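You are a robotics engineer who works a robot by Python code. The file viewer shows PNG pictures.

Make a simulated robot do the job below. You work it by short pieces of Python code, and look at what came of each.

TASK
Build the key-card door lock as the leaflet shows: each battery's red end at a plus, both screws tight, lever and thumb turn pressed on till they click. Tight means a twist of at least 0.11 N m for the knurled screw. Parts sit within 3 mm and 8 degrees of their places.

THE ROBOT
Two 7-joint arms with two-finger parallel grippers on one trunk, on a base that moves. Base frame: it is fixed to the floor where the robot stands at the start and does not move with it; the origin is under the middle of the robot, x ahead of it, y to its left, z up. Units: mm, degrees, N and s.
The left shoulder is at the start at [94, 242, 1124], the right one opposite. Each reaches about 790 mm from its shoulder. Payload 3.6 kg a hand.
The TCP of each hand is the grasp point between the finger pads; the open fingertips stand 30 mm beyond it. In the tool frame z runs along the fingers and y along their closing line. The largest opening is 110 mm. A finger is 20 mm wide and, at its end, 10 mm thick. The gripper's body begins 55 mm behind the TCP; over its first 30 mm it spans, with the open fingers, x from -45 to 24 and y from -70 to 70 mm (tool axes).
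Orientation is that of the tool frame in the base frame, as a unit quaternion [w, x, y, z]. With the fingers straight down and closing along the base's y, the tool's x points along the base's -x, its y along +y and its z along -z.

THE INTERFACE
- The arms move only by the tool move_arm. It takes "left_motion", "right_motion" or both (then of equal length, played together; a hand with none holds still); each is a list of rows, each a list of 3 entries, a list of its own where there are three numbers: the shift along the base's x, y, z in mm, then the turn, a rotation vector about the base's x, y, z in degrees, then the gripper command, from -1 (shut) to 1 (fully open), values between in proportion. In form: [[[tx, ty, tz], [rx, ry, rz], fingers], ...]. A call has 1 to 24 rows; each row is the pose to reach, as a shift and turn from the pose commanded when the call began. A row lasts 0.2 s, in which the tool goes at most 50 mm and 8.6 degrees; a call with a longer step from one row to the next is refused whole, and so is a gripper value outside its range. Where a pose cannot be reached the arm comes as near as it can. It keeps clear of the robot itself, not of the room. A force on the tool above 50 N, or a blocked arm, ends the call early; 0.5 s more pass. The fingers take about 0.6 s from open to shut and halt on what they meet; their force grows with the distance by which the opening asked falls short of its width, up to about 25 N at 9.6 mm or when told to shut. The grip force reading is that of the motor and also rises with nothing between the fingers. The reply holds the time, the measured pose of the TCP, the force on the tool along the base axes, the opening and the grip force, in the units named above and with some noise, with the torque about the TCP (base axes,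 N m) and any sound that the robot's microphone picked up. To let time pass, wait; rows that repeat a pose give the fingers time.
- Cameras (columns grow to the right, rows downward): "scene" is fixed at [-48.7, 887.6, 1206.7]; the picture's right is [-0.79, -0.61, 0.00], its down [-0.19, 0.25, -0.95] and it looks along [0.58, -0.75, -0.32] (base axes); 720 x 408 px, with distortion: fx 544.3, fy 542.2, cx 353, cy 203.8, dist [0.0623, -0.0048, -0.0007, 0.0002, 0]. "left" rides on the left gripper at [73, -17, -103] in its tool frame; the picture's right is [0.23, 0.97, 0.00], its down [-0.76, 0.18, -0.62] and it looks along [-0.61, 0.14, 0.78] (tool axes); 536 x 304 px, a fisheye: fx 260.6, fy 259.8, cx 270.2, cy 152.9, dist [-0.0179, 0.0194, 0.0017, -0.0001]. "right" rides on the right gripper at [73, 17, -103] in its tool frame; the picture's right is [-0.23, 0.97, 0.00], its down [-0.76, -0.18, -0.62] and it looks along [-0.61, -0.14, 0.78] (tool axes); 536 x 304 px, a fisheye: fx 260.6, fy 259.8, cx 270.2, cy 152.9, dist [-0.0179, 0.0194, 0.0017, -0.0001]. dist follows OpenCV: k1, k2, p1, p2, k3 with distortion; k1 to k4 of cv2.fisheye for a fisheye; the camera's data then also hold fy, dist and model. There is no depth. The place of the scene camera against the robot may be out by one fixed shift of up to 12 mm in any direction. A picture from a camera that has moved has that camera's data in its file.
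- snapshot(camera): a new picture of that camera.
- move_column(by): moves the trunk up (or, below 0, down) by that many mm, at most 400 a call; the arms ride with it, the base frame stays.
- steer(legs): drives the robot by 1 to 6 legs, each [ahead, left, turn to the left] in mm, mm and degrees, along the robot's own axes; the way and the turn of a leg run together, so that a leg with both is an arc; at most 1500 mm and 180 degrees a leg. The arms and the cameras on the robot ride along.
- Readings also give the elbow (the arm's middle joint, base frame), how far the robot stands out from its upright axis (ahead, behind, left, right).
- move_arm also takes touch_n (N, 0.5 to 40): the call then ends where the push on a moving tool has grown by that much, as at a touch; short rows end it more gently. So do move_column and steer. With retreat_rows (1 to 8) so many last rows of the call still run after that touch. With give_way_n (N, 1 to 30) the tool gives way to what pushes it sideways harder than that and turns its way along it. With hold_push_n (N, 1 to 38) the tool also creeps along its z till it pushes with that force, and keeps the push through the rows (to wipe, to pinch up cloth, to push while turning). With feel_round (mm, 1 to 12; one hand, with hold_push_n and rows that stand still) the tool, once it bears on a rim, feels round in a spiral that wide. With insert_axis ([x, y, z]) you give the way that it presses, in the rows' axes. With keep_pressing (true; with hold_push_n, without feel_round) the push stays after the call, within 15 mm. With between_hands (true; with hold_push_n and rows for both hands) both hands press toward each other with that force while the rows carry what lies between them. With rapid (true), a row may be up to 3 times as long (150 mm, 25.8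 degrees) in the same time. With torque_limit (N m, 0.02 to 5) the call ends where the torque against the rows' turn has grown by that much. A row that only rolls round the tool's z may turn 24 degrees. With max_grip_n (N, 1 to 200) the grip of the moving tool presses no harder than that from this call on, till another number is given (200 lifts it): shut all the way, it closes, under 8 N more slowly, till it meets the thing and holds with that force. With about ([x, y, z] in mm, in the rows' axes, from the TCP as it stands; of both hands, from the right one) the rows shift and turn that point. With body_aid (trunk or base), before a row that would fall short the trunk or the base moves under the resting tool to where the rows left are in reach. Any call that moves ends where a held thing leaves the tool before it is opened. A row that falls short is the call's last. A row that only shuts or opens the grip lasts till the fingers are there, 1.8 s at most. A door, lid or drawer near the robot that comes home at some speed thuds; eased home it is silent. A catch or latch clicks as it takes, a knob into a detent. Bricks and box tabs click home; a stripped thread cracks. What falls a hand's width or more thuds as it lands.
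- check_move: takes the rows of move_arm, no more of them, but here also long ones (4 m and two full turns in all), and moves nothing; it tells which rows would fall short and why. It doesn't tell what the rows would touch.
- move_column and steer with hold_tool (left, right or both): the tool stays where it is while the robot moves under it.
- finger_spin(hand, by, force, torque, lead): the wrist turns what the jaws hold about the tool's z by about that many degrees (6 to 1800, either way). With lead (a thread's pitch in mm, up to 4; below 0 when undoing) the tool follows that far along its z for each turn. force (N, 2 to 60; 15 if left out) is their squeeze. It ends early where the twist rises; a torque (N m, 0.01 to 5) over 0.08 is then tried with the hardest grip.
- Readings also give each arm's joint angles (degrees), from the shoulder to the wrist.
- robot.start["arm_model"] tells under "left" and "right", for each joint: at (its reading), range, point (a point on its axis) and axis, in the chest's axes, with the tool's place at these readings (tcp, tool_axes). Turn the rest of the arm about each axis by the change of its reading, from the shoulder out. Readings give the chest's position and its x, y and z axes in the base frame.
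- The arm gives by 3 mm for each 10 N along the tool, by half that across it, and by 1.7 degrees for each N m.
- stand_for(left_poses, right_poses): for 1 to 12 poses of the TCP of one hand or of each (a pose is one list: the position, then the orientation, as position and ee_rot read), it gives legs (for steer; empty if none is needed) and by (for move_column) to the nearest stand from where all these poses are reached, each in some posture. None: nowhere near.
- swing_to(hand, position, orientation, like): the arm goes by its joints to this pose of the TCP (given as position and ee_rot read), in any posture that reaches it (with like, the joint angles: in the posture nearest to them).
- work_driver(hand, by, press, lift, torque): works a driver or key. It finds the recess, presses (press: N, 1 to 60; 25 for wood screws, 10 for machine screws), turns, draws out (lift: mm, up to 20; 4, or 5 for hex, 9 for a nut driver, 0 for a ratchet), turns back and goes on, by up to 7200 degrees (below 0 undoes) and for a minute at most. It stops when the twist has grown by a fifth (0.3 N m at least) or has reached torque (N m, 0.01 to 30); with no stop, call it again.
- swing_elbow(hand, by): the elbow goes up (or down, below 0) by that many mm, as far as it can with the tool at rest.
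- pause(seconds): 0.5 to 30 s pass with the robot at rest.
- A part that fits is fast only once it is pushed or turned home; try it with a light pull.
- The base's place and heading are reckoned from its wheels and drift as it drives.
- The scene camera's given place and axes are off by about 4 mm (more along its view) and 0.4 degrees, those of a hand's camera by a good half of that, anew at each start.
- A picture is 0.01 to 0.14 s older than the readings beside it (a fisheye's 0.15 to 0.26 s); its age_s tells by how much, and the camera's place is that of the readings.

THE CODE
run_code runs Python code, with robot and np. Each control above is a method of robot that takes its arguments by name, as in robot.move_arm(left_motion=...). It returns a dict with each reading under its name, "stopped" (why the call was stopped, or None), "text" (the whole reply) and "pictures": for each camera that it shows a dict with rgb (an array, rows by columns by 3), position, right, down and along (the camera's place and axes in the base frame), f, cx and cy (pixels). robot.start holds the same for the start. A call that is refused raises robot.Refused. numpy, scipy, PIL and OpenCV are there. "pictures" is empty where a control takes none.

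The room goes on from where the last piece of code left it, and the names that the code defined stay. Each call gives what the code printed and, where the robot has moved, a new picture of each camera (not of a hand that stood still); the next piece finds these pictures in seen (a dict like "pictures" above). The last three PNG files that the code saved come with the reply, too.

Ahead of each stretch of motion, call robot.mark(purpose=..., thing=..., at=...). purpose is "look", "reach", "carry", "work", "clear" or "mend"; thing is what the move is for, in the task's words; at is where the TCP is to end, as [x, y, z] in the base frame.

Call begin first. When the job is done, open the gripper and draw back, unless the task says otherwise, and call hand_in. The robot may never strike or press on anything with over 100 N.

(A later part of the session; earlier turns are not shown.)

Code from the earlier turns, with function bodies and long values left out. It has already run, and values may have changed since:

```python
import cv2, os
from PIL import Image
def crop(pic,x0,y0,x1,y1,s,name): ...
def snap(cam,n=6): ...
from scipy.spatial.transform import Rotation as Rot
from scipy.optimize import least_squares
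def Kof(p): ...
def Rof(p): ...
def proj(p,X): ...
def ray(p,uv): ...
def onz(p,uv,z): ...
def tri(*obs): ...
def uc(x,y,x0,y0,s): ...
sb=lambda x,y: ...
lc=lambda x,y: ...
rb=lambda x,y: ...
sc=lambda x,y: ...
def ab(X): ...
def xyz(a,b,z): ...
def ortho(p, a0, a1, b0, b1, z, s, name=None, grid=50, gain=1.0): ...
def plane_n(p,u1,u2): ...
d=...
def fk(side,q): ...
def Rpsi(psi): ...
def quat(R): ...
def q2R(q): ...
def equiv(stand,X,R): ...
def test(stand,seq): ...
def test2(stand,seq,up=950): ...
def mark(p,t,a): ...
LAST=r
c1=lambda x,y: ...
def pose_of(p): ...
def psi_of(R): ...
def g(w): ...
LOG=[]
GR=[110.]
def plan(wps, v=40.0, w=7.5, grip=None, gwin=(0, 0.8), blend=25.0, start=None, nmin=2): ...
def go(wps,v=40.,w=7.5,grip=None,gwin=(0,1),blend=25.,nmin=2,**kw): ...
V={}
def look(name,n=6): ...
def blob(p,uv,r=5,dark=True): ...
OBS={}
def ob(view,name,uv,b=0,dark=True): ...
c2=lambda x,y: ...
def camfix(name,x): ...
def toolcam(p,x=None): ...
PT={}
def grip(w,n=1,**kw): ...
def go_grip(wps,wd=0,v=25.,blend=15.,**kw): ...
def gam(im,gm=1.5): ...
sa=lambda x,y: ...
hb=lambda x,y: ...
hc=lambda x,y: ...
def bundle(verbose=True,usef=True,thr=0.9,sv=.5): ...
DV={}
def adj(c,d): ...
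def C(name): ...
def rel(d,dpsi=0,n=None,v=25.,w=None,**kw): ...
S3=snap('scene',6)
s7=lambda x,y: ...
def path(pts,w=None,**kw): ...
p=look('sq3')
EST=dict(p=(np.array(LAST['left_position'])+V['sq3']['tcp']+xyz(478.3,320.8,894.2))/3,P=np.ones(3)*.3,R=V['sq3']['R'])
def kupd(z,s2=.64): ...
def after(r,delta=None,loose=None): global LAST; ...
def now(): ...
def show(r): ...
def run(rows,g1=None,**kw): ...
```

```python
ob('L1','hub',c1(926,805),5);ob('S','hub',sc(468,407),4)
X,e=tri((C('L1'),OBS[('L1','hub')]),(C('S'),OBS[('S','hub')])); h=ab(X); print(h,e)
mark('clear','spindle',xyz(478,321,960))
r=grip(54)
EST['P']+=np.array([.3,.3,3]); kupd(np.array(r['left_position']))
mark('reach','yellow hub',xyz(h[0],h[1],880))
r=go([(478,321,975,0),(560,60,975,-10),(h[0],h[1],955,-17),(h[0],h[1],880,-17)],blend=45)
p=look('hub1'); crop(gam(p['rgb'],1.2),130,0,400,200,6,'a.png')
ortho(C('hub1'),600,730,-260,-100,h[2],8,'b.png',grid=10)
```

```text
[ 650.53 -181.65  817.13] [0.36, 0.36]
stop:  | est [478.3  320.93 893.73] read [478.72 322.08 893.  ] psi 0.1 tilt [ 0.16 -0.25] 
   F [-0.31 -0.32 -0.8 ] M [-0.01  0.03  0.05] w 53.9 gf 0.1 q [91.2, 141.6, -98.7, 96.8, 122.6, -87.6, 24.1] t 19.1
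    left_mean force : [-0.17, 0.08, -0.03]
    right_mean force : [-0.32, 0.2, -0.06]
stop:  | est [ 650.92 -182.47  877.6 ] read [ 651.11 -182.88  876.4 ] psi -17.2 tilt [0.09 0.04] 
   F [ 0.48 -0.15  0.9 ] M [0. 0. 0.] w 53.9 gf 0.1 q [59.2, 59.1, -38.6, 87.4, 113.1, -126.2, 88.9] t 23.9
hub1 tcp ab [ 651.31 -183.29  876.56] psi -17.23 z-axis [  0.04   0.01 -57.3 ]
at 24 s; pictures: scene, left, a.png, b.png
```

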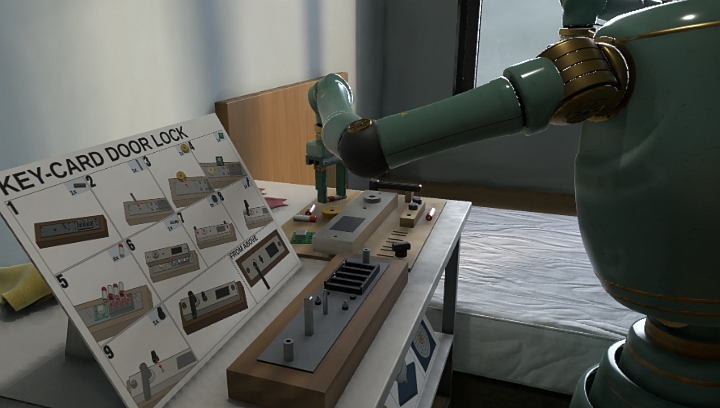

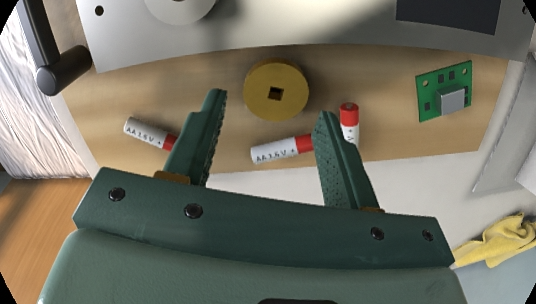

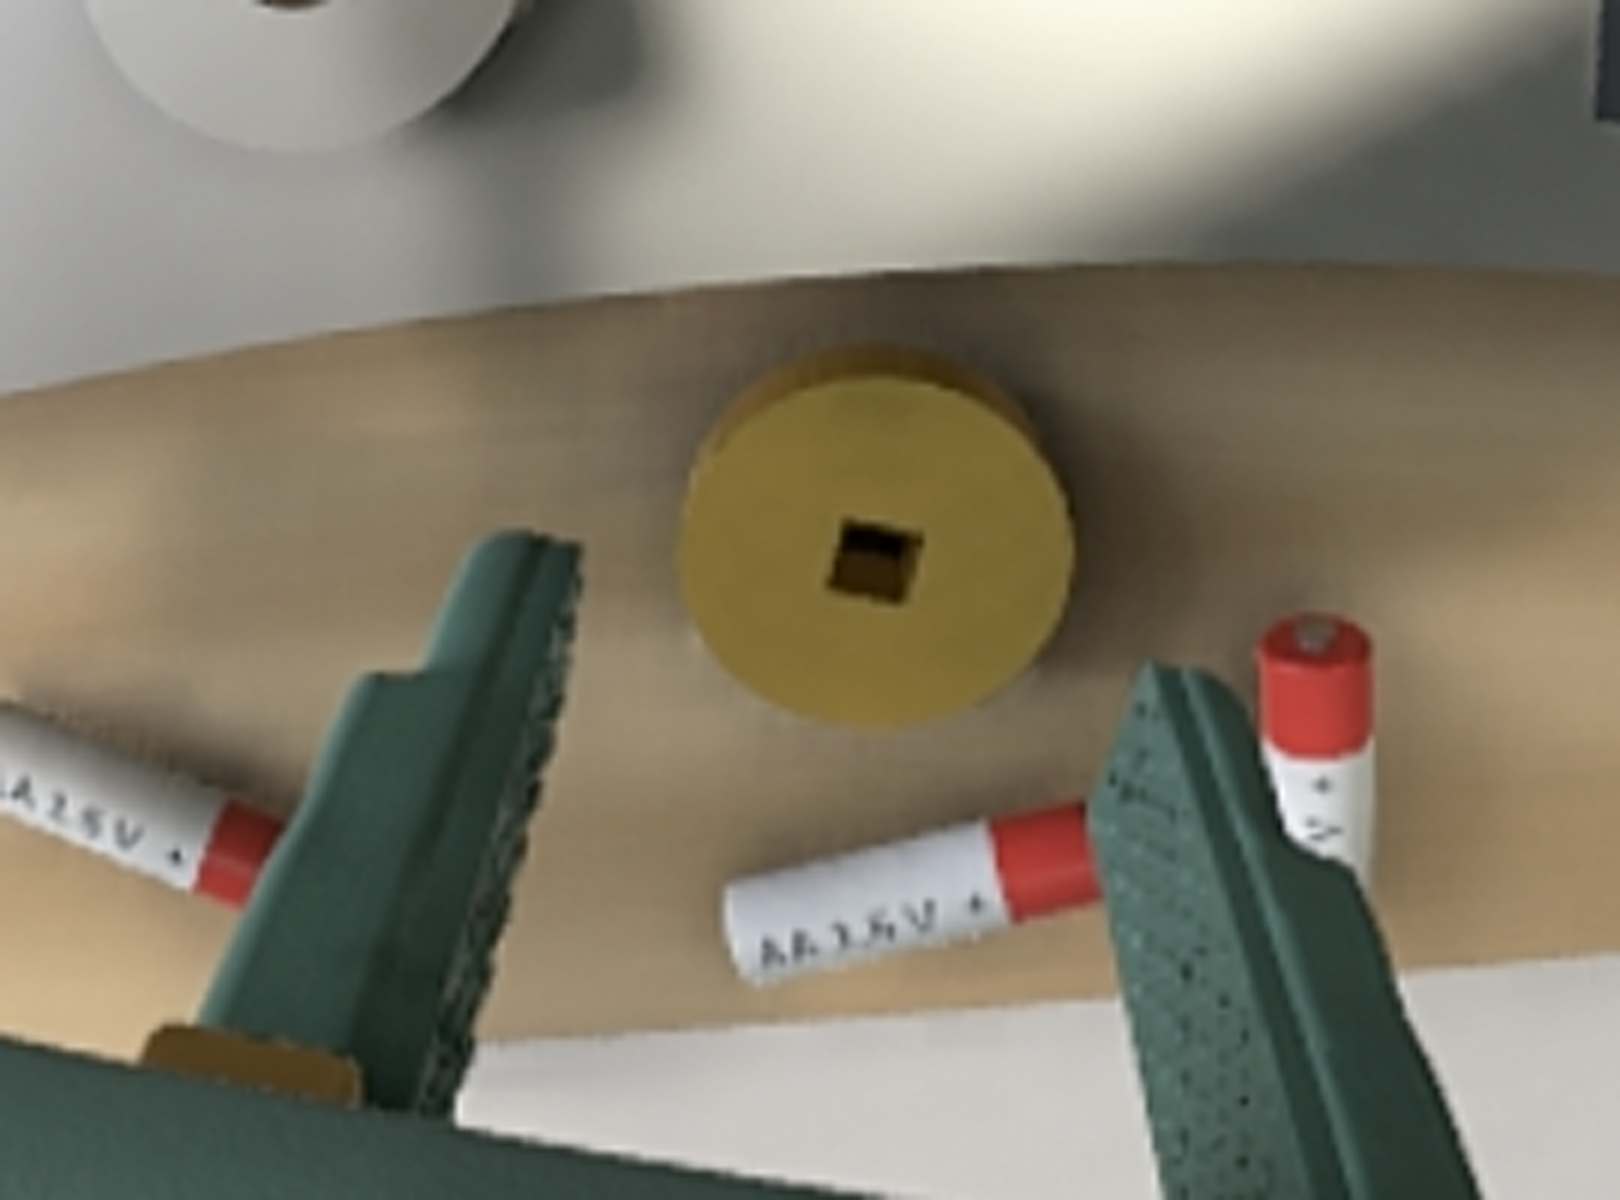

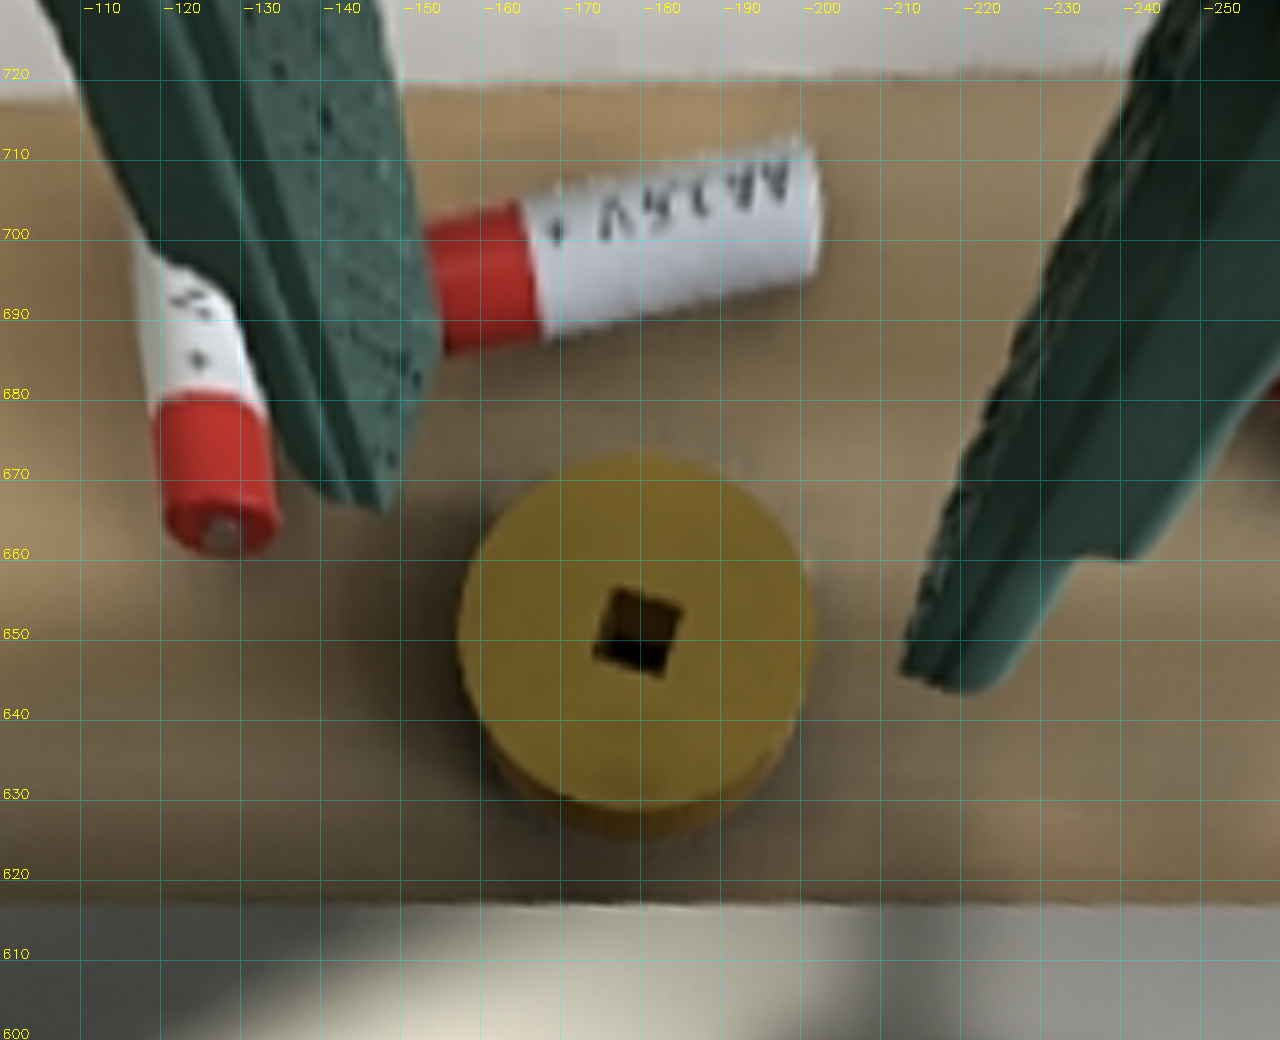

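```python
def look(name,n=6):
    p=snap('left',n); p['tcp'],p['R']=now(); V[name]=p; DV.pop(name,None); return p
print(ab(LAST['left_elbow']))
EST['p']=xyz(651.1,-182.7,876.7)
V['hub1']['tcp'],V['hub1']['R']=now()
def tiles(view,items,name,rad=14,s=10,gm=1.3):
    p=V[view] if isinstance(view,str) else view; im=cv2.copyMakeBorder(gam(p['rgb'],gm),60,60,60,60,cv2.BORDER_CONSTANT); out=[]
    for n,uv in items:
        x0=int(round(uv[0]))-rad;y0=int(round(uv[1]))-rad
        if not(-rad-5<x0<p['rgb'].shape[1]-rad+5 and -rad-5<y0<p['rgb'].shape[0]-rad+5): continue
        c=cv2.resize(im[y0+60:y0+60+2*rad,x0+60:x0+60+2*rad],None,fx=s,fy=s,interpolation=cv2.INTER_CUBIC)
        x=int(round((uv[0]-x0+.5)*s-.5));y=int(round((uv[1]-y0+.5)*s-.5))
        cv2.drawMarker(c,(x,y),(255,0,255),cv2.MARKER_CROSS,12,1); cv2.putText(c,'%s %.1f,%.1f'%(n,uv[0],uv[1]),(3,14),0,.5,(255,255,0),1); out.append(c)
    k=max(1,1600//(2*rad*s)); 
    k=min(k,len(out))
    while len(out)%k: out.append(np.zeros_like(out[0]))
    Image.fromarray(np.vstack([np.hstack(out[i:i+k]) for i in range(0,len(out),k)])).save(name)
def corner(p,uv,w=3):
    gimg=p['rgb'].astype(np.float32).mean(2); c=np.float32([[uv]])
    cv2.cornerSubPix(gimg,c,(w,w),(-1,-1),(3,40,.01)); return c[0,0].astype(float)
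p=V['hub1']
ob('hub1','H3',(99,11),8);ob('hub1','H1',(526,8),5);ob('hub1','rFR',corner(p,(396,20)));ob('hub1','rFL',corner(p,(494,34)));ob('hub1','cFR',corner(p,(97,73)))
sqc=[c2(846,517),c2(924,534),c2(905,606),c2(825,587)]
ob('hub1','hub',np.mean(sqc,0))
tiles('hub1',[(n,uv) for (v,n),uv in OBS.items() if v=='hub1'],'a.png')
bundle(); h=ab(PT['hub']);print(h)
Q=ab(onz(C('hub1'),sqc,h[2]));print(Q)
d=np.roll(Q,-1,0)-Q; print(np.degrees(np.arctan2(d[:,1],d[:,0]))%90,np.linalg.norm(d,axis=1))
crop(gam(p['rgb'],1.3),400,45,490,135,12,'b.png')
```

```text
[ 490.63   56.78 1017.  ]
code11:8: RuntimeWarning: divide by zero encountered in divide
  m=np.clip((bg-w)/(bg-lo),0.25,.75)-.25; m[d>r]=0
code11:8: RuntimeWarning: invalid value encountered in divide
  m=np.clip((bg-w)/(bg-lo),0.25,.75)-.25; m[d>r]=0
Traceback (most recent call last):
  File "code22", line 25, in <module>
    tiles('hub1',[(n,uv) for (v,n),uv in OBS.items() if v=='hub1'],'a.png')
    ~~~~~^^^^^^^^^^^^^^^^^^^^^^^^^^^^^^^^^^^^^^^^^^^^^^^^^^^^^^^^^^^^^^^^^^
  File "code22", line 9, in tiles
    x0=int(round(uv[0]))-rad;y0=int(round(uv[1]))-rad
           ~~~~~^^^^^^^
ValueError: cannot convert float NaN to integer
at 24 s; pictures: none, as the robot has not moved
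```

```python
OBS.pop(('hub1','H1'))
tiles('hub1',[(n,uv) for (v,n),uv in OBS.items() if v=='hub1'],'a.png')
bundle(sv=.6); h=ab(PT['hub']);print(h)
Q=ab(onz(C('hub1'),sqc,h[2]));print(Q)
d=np.roll(Q,-1,0)-Q; print(np.degrees(np.arctan2(d[:,1],d[:,0]))%90,np.linalg.norm(d,axis=1))
crop(gam(p['rgb'],1.3),400,45,490,135,12,'b.png')
```

```text
mount [ 2.12 -0.47  2.78 -0.05 -0.17  0.01] sd [1.03 0.37 1.33 0.1  0.12 0.09] 
odo [ 1.92  1.87 -0.4 ] scene [ 8.48 -2.34  3.85  0.35 -0.34 -0.37] fing [ 1.31 -0.42]
L0 rms 0.21 [0.09 0.05 0.27] []
L1 rms 0.29 [0.39 0.95 0.49] []
S rms 0.25 [ 0.05 -0.03  0.03] [('H1', [-0.0, -1.3])]
hub1 rms 0.12 [-0.   -0.74 -0.73] []
sp1 rms 0.25 [ 0.09  0.33 -0.07] []
sp2 rms 0.13 [ 0.01 -0.1  -0.15] []
sq1 rms 0.14 [ 0.14 -0.25 -0.16] []
sq2 rms 0.20 [-0.83 -0.03  0.27] []
f [ 0.45  0.12 -0.59 -0.14]
[ 650.36 -180.03  818.18]
[[ 644.69 -182.77  818.18]
 [ 647.35 -174.33  818.18]
 [ 656.28 -176.9   818.18]
 [ 653.22 -185.74  818.18]]
[72.52 73.95 70.91 70.78] [8.84 9.29 9.35 9.03]
at 24 s; pictures: a.png, b.png
```

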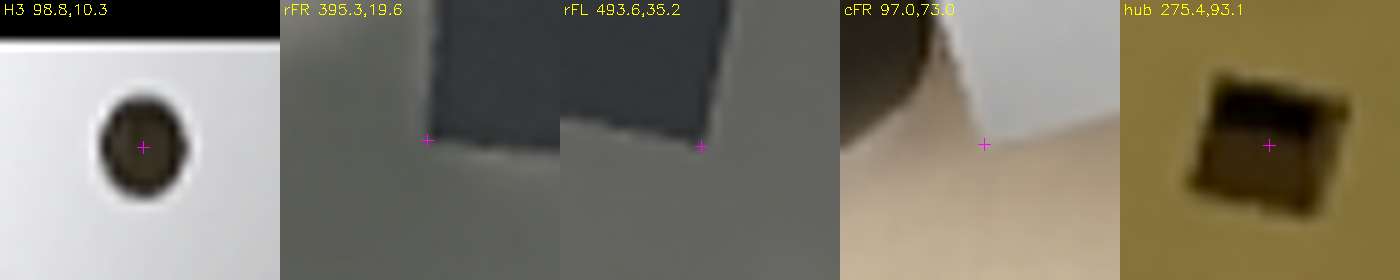

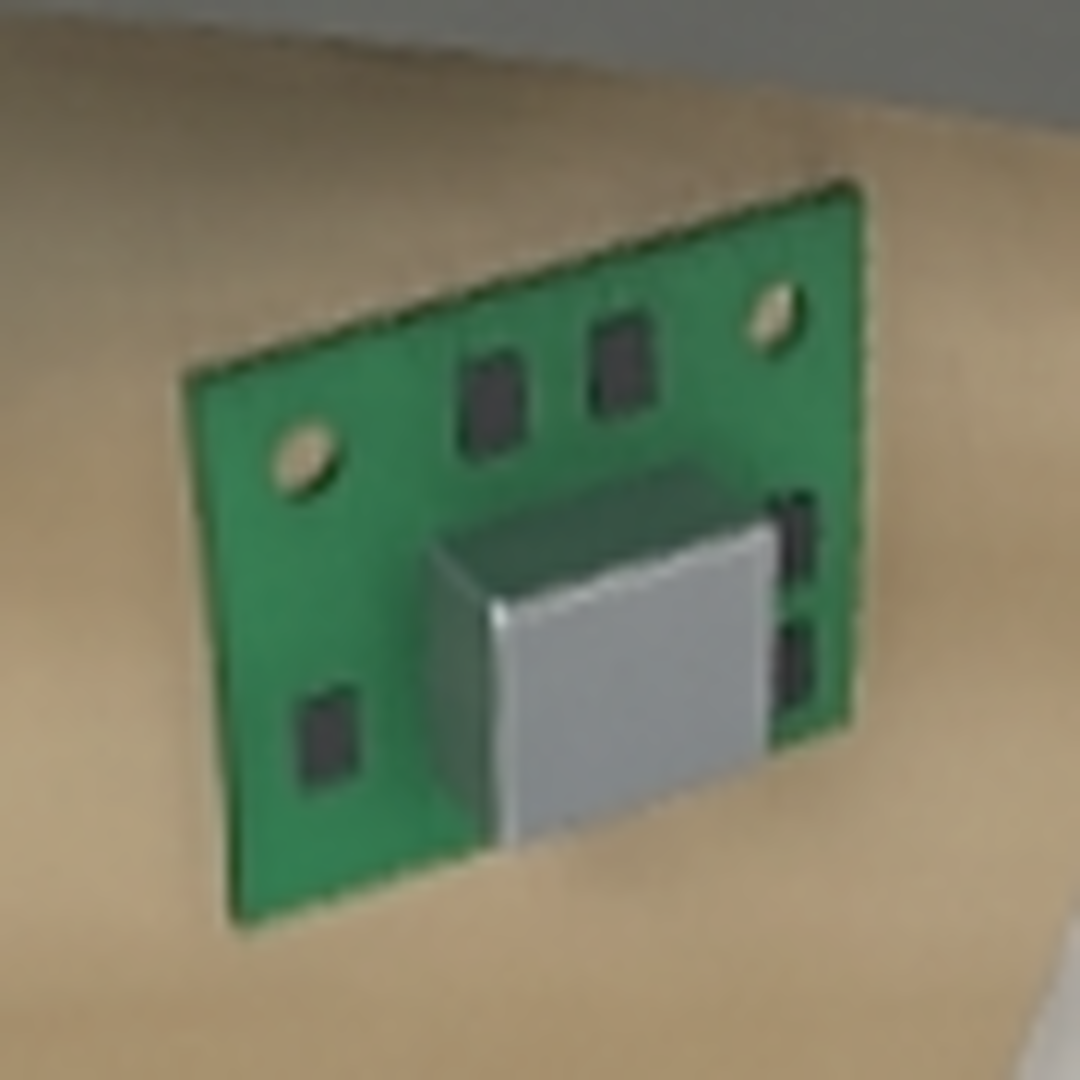

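```python
pc=lambda x,y:uc(x,y,400,45,12)
ob('hub1','pNR',pc(192,385));ob('hub1','pNL',pc(864,192));ob('hub1','pFR',pc(242,933));ob('hub1','pFL',pc(853,724));ob('hub1','phR',pc(309,461));ob('hub1','phL',pc(778,318));ob('hub1','canC',pc(637,685))
ob('L1','pNR',c1(1215,625));ob('L1','pFR',c1(1289,706));ob('L1','pFL',c1(1412,599));ob('L1','phR',c1(1244,623));ob('L1','phL',c1(1341,540));ob('L1','canC',c1(1335,638))
bundle(False,sv=.6)
for n in ('pNR','pFR','pFL','phR','phL','canC','hub'): print(n,ab(PT[n]))
def sync(name): EST['p']=V[name]['tcp']+DV[name][:3]; EST['P']=np.ones(3)*.1; print('sync',ab(EST['p']))
sync('hub1'); h=ab(PT['hub'])
mark('reach','yellow hub',xyz(h[0],h[1],839))
r=go_grip([(h[0],h[1],858,-18),(h[0],h[1],839,-18)],v=15)
p=look('hub2'); crop(gam(p['rgb'],1.2),130,0,400,200,6,'a.png')
```

```text
pNR [643.31 -72.83 807.86]
pFR [685.3  -58.3  807.73]
pFL [666.22  -7.   809.71]
phR [647.7  -63.33 808.95]
phL [635.72 -24.07 807.24]
canC [657.83 -39.66 820.49]
hub [ 650.33 -180.08  818.12]
sync [ 651.09 -183.46  875.76]
stop:  | est [ 649.63 -179.89  838.95] read [ 648.93 -179.47  838.4 ] psi -18.0 tilt [0.01 0.02] 
   F [-0.87  0.9   1.3 ] M [ 0.02 -0.02  0.02] w 42.6 gf 25.7 q [52.9, 57.3, -35.5, 86.3, 106.6, -121.4, 83.8] t 26.0
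at 26 s; pictures: scene, left, a.png
```

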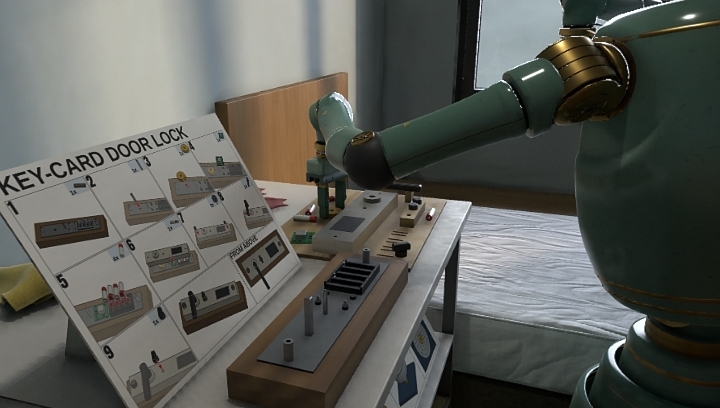

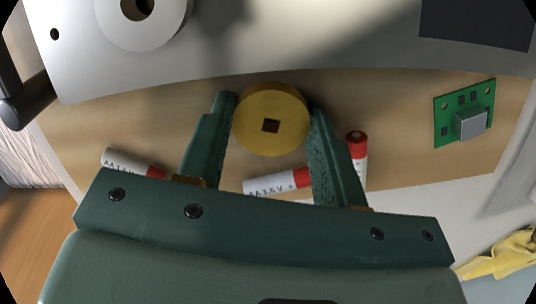

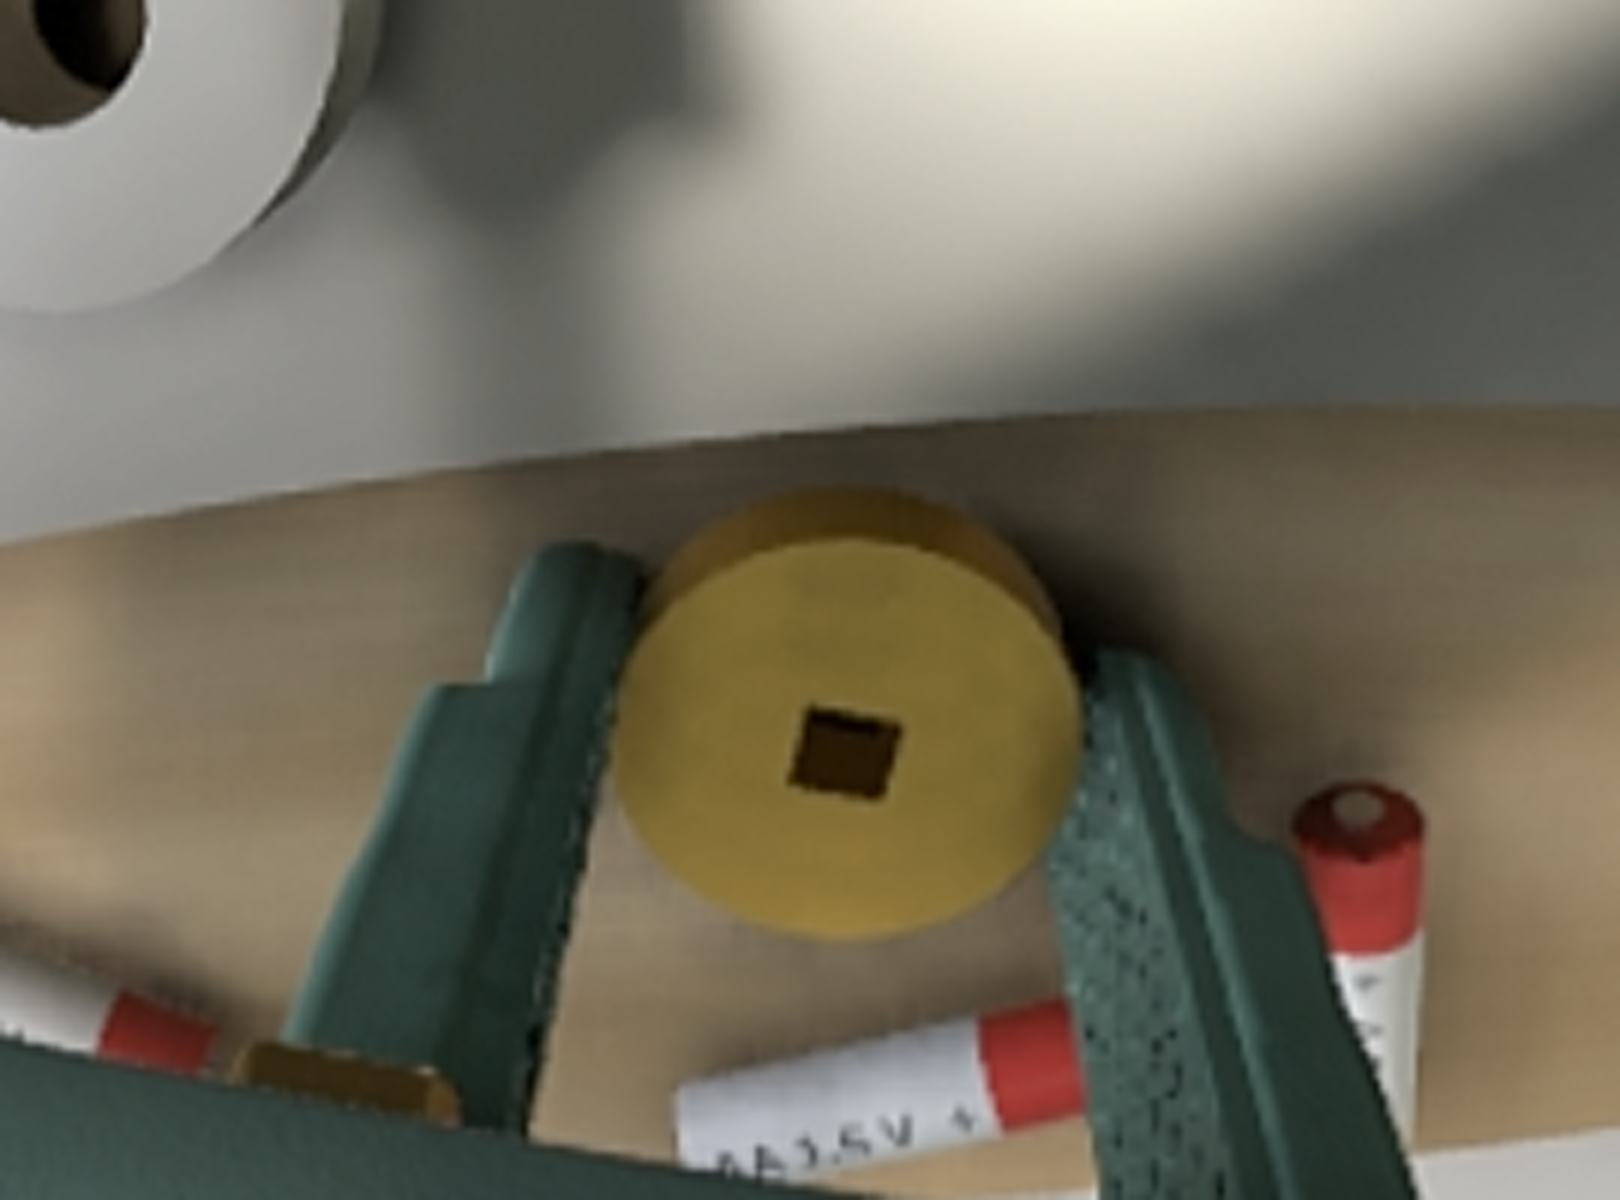

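```python
p=V['hub2']
ob('hub2','H3',(54,34),8);ob('hub2','rFR',corner(p,(419,36)));ob('hub2','rFL',corner(p,(527,53)))
def show(r):
    print('stop:',(r['stopped'] or '')[:110],'| est',ab(EST['p']),'read',ab(r['left_position']),'psi %.1f'%psi_of(EST['R']),'tilt',(ab(EST['R'][:,2])*57.3)[:2],'\n   F',ab(r['left_contact_force']),'M',ab(r['left_moment']),'w',r['left_grip_width'],'gf',r['left_grasp_force'],'q',r['left_joint angles'],'elbow',np.round(ab(r['left_elbow'])),'t',r['clock'])
    for k in r:
        if k not in robot.start and not k.startswith('stopped in') and 'joints allow' not in k and not k.startswith('right'): print('   ',k,':',r[k])
mark('carry','yellow hub',xyz(478.5,321,935))
r=go([(650,-180,945,-18),(478.5,321,965,-.3),(478.5,321,935,-.3)],blend=50)
p=look('hub3'); crop(gam(p['rgb'],1.3),0,0,430,190,3.7,'a.png')
S4=snap('scene',8); crop(gam(S4['rgb']),260,230,400,370,9,'b.png')
crop(gam(p['rgb'],1.3),220,70,320,170,10,'c.png')
```

```text
stop:  | est [477.46 321.4  934.85] read [476.72 322.39 934.7 ] psi -0.4 tilt [-0.22 -0.1 ] 
   F [ 0.39 -0.44 -0.6 ] M [-0.01 -0.04 -0.03] w 42.6 gf 25.1 q [79.6, 142.7, -93.4, 96.9, 130.9, -84.8, 19.9] elbow [ 207.  274. 1211.] t 30.2
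at 30 s; pictures: scene, left, a.png, b.png, c.png
```

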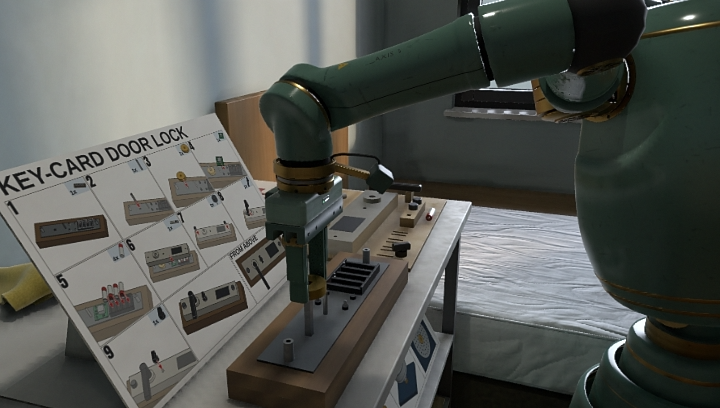

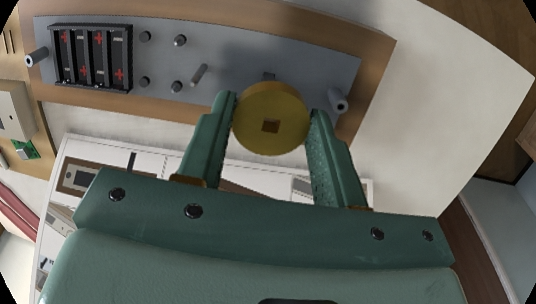

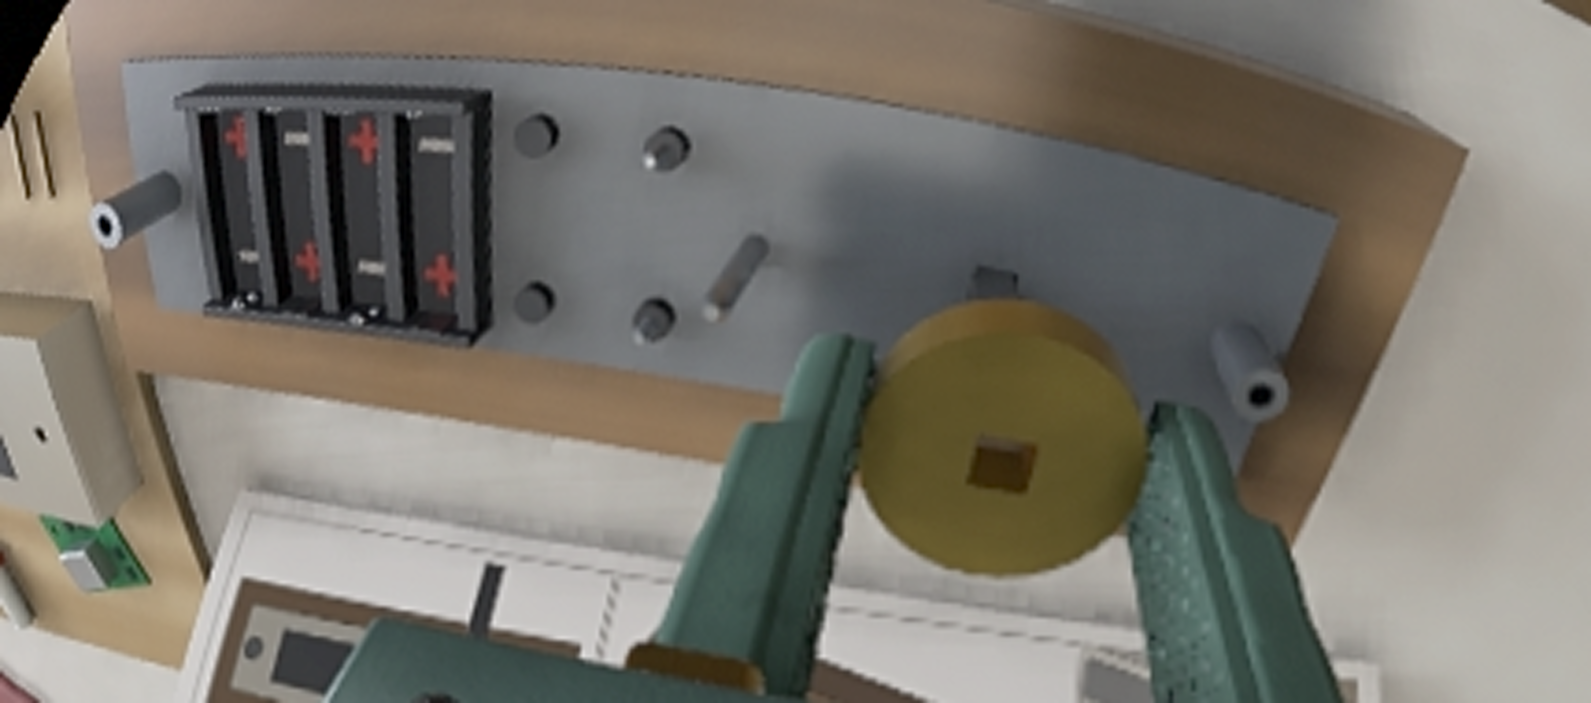

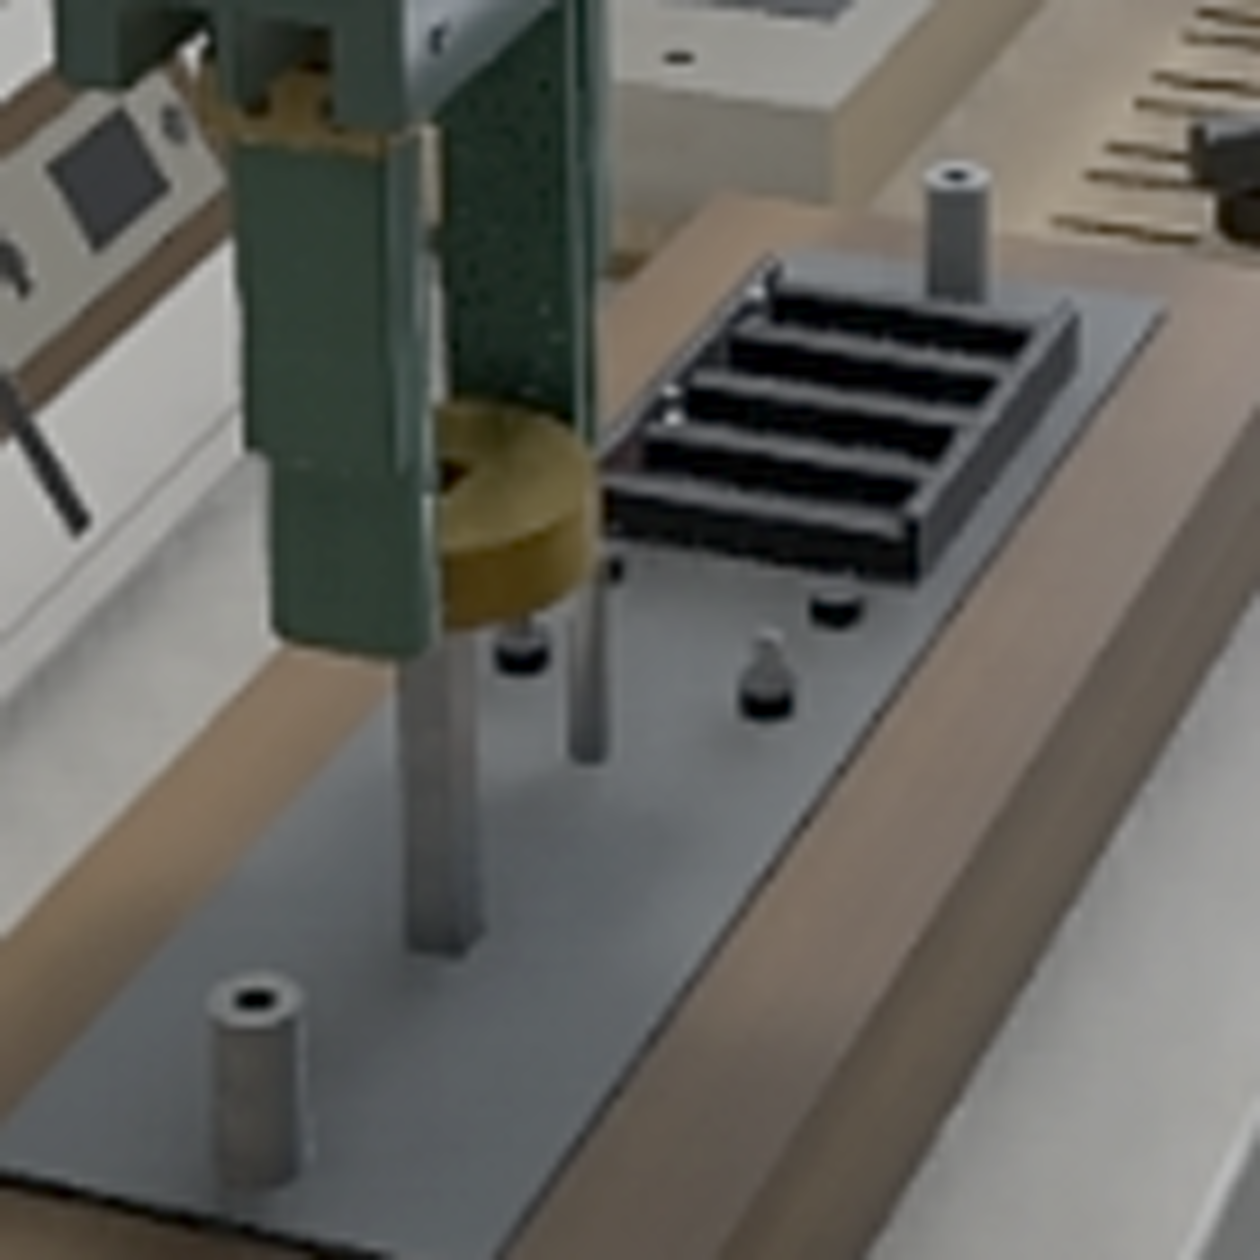

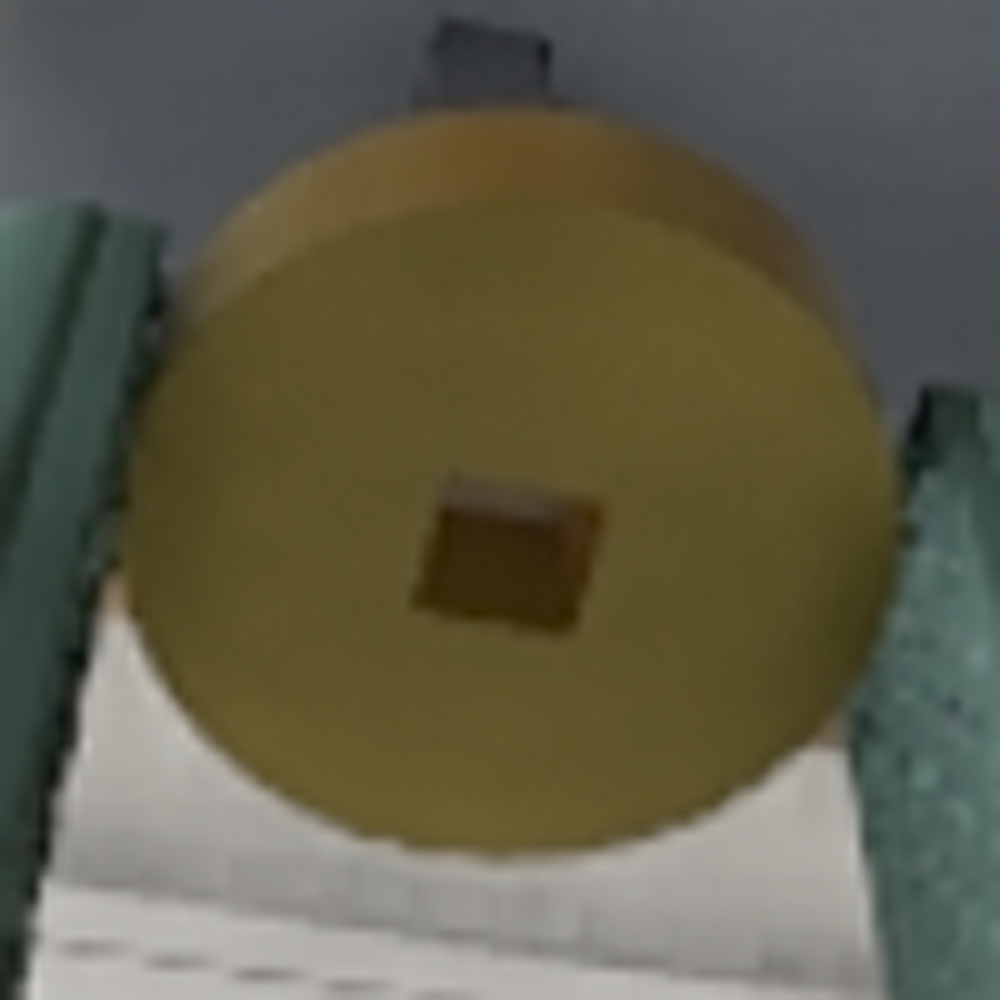

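```python
ha=lambda x,y:uc(x,y,0,0,3.7); s9=lambda x,y:uc(x,y,260,230,9); hd=lambda x,y:uc(x,y,220,70,10)
ob('hub3','postL',ha(1260,395),6);ob('hub3','postR',ha(106,225));ob('hub3','pin',ha(713,310));ob('hub3','pgN',ha(653,160));ob('hub3','pgF',ha(641,335))
ob('hub3','plNL',ha(1339,217));ob('hub3','plNR',ha(123,63));ob('hub3','H1',ha(41,434))
hq=[hd(443,473),hd(607,499),hd(577,634),hd(413,607)]
ob('hub3','hubc',hq[0]);ob('S','hubc',s9(470,467))
tiles('hub3',[(n,uv) for (v,n),uv in OBS.items() if v=='hub3'],'a.png')
bundle(sv=.6); sync('hub3')
print('sq',ab(PT['sq']),'corner',ab(PT['hubc']))
def edgepts(p,X0,X1,chan,n=25):
    # strongest edge along the 3D segment X0->X1 (image gradient of chan)
    t=np.linspace(0,1,n); X=X0[None]*(1-t[:,None])+X1[None]*t[:,None]; uv=proj(p,X).astype(np.float32)
    v=cv2.remap(chan.astype(np.float32),uv[None,:,0],uv[None,:,1],cv2.INTER_CUBIC)[0]
    gr=np.abs(np.gradient(v,axis=0)); gr=gr if gr.ndim==1 else np.linalg.norm(gr,axis=1)
    i=gr.argmax(); w=np.clip(gr-.5*gr[i],0,None); w[np.abs(np.arange(n)-i)>n//5]=0
    return (uv*w[:,None]).sum(0)/w.sum(),gr[i]
def circfit(p,c,r,angs,dr=2.5):
    uv=[edgepts(p,c+xyz(np.cos(t),np.sin(t),0)*(r-dr),c+xyz(np.cos(t),np.sin(t),0)*(r+dr),p['rgb'])[0] for t in np.radians(angs)]
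    Q=ab(onz(p,uv,c[2]))[:,:2]
    s=least_squares(lambda x:np.linalg.norm(Q-x[:2],axis=1)-x[2],np.r_[ab(c)[:2],r],loss='soft_l1',f_scale=.2)
    return s.x,np.std(s.fun)
c=C('hub3')
for z in (912,913,914,915):
    Q=ab(onz(c,hq,z)); d=np.roll(Q,-1,0)-Q
    print(z,Q.mean(0),np.degrees(np.arctan2(d[:,1],d[:,0])),circfit(c,xyz(*Q.mean(0)),22,np.arange(0,360,8)))
im=gam(S4['rgb']); cs=C('S')
for z in (842,860,875):
    q=ab(PT['sq']); print(z,(proj(cs,[xyz(q[0]+4,q[1]+4,z),xyz(q[0]-4,q[1]-4,z)])-[260,230]+.5)*9)
```

```text
mount [ 2.01 -0.53  2.8  -0.1  -0.14  0.06] sd [0.97 0.35 1.32 0.09 0.11 0.08] 
odo [ 2.36  1.05 -0.35] scene [ 9.19 -3.    3.8   0.34 -0.32 -0.37] fing [ 1.27 -0.43]
L0 rms 0.21 [0.1  0.01 0.4 ] []
L1 rms 0.26 [0.35 0.75 0.38] []
S rms 0.27 [ 0.05 -0.04  0.03] [('H1', [-0.1, -1.5])]
hub1 rms 0.10 [ 0.03 -1.17 -1.21] []
hub2 rms 0.07 [-0.14  0.47  0.46] []
hub3 rms 0.18 [-0.05  0.6  -0.63] []
sp1 rms 0.25 [ 0.13  0.23 -0.08] []
sp2 rms 0.12 [ 0.01 -0.16 -0.15] []
sq1 rms 0.16 [ 0.2  -0.52  0.05] []
sq2 rms 0.24 [-0.76 -0.3   0.41] []
f [ 0.44  0.16 -0.57 -0.18]
sync [477.41 322.   934.22]
sq [479.56 320.75 841.02] corner [474.54 317.77 912.05]
912 [478.92 322.5  912.  ] [  91.96    3.    -88.85 -179.11] (array([478.92, 322.54,  22.1 ]), np.float64(0.7808810458064268))
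913 [478.29 322.36 913.  ] [  91.96    3.    -88.85 -179.11] (array([478.3 , 322.37,  21.94]), np.float64(0.8548889652755767))
914 [477.67 322.22 914.  ] [  91.96    3.    -88.85 -179.11] (array([477.68, 322.23,  21.75]), np.float64(0.8605309970430498))
915 [477.05 322.07 915.  ] [  91.96    3.    -88.85 -179.11] (array([477.06, 322.1 ,  21.57]), np.float64(0.8516393908323528))
842 [[406.61 940.8 ]
 [483.73 920.87]]
860 [[402.01 825.37]
 [479.77 806.09]]
875 [[398.09 727.79]
 [476.4  709.08]]
at 30 s; pictures: a.png
```

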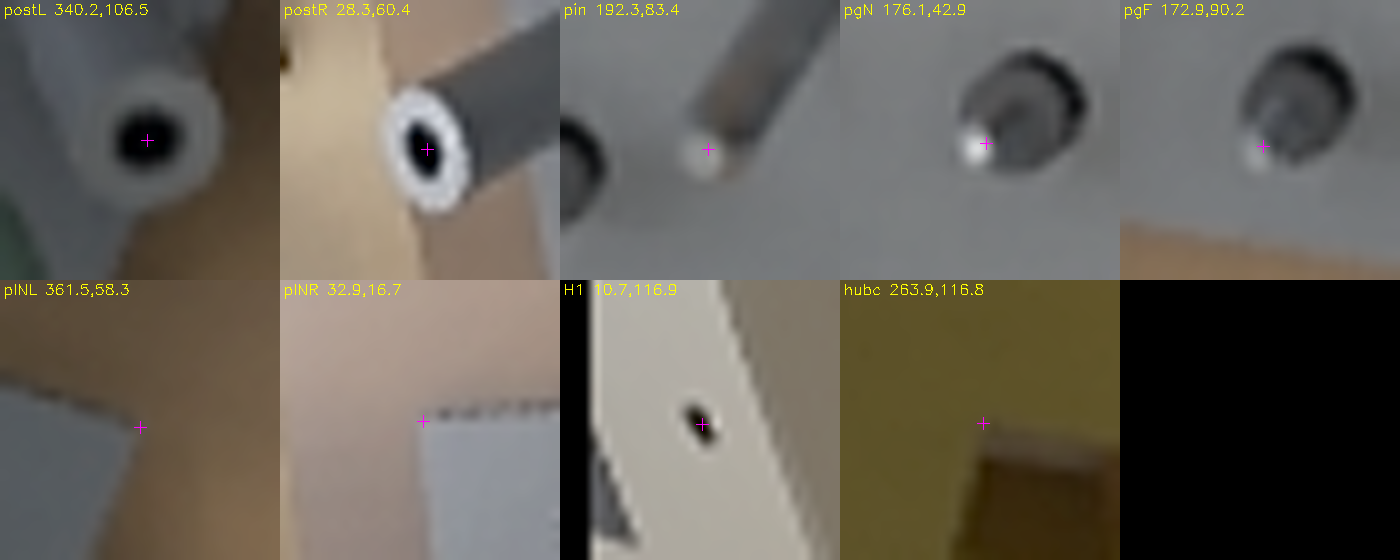

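```python
print(ab(onz(c,[hd(443,18),hd(552,40)],841)))
mark('carry','yellow hub',xyz(478.5,320.5,874))
r=path([(1.0,-1.5,-5,-1.3)]+[(1.0,-1.5,-5-3*i,-1.3) for i in range(1,6)]+[(1.0,-1.5,-20-4.5*i,-1.3) for i in range(1,9)]+[(1.0,-1.5,-56-2*i,-1.3) for i in range(1,6)],touch_n=4)
p=look('hub4'); crop(gam(p['rgb'],1.3),220,70,320,170,8,'c.png')
S4=snap('scene',6); crop(gam(S4['rgb']),260,230,400,370,7,'b.png')
```

```text
[[474.93 316.42 841.  ]
 [474.93 325.18 841.  ]]
stop: stopped in row 19 (left hand): the force on the tool changed by as much as was asked; the commanded pose now l | est [478.56 321.08 874.54] read [478.32 321.47 874.5 ] psi -1.6 tilt [-0.08  0.02] 
   F [0.97 0.43 1.4 ] M [ 0.02 -0.02  0.01] w 42.6 gf 25.1 q [86.0, 139.3, -102.9, 95.9, 122.5, -78.0, 18.3] elbow [ 214.  284. 1179.] t 34.6
at 35 s; pictures: scene, left, c.png, b.png
```

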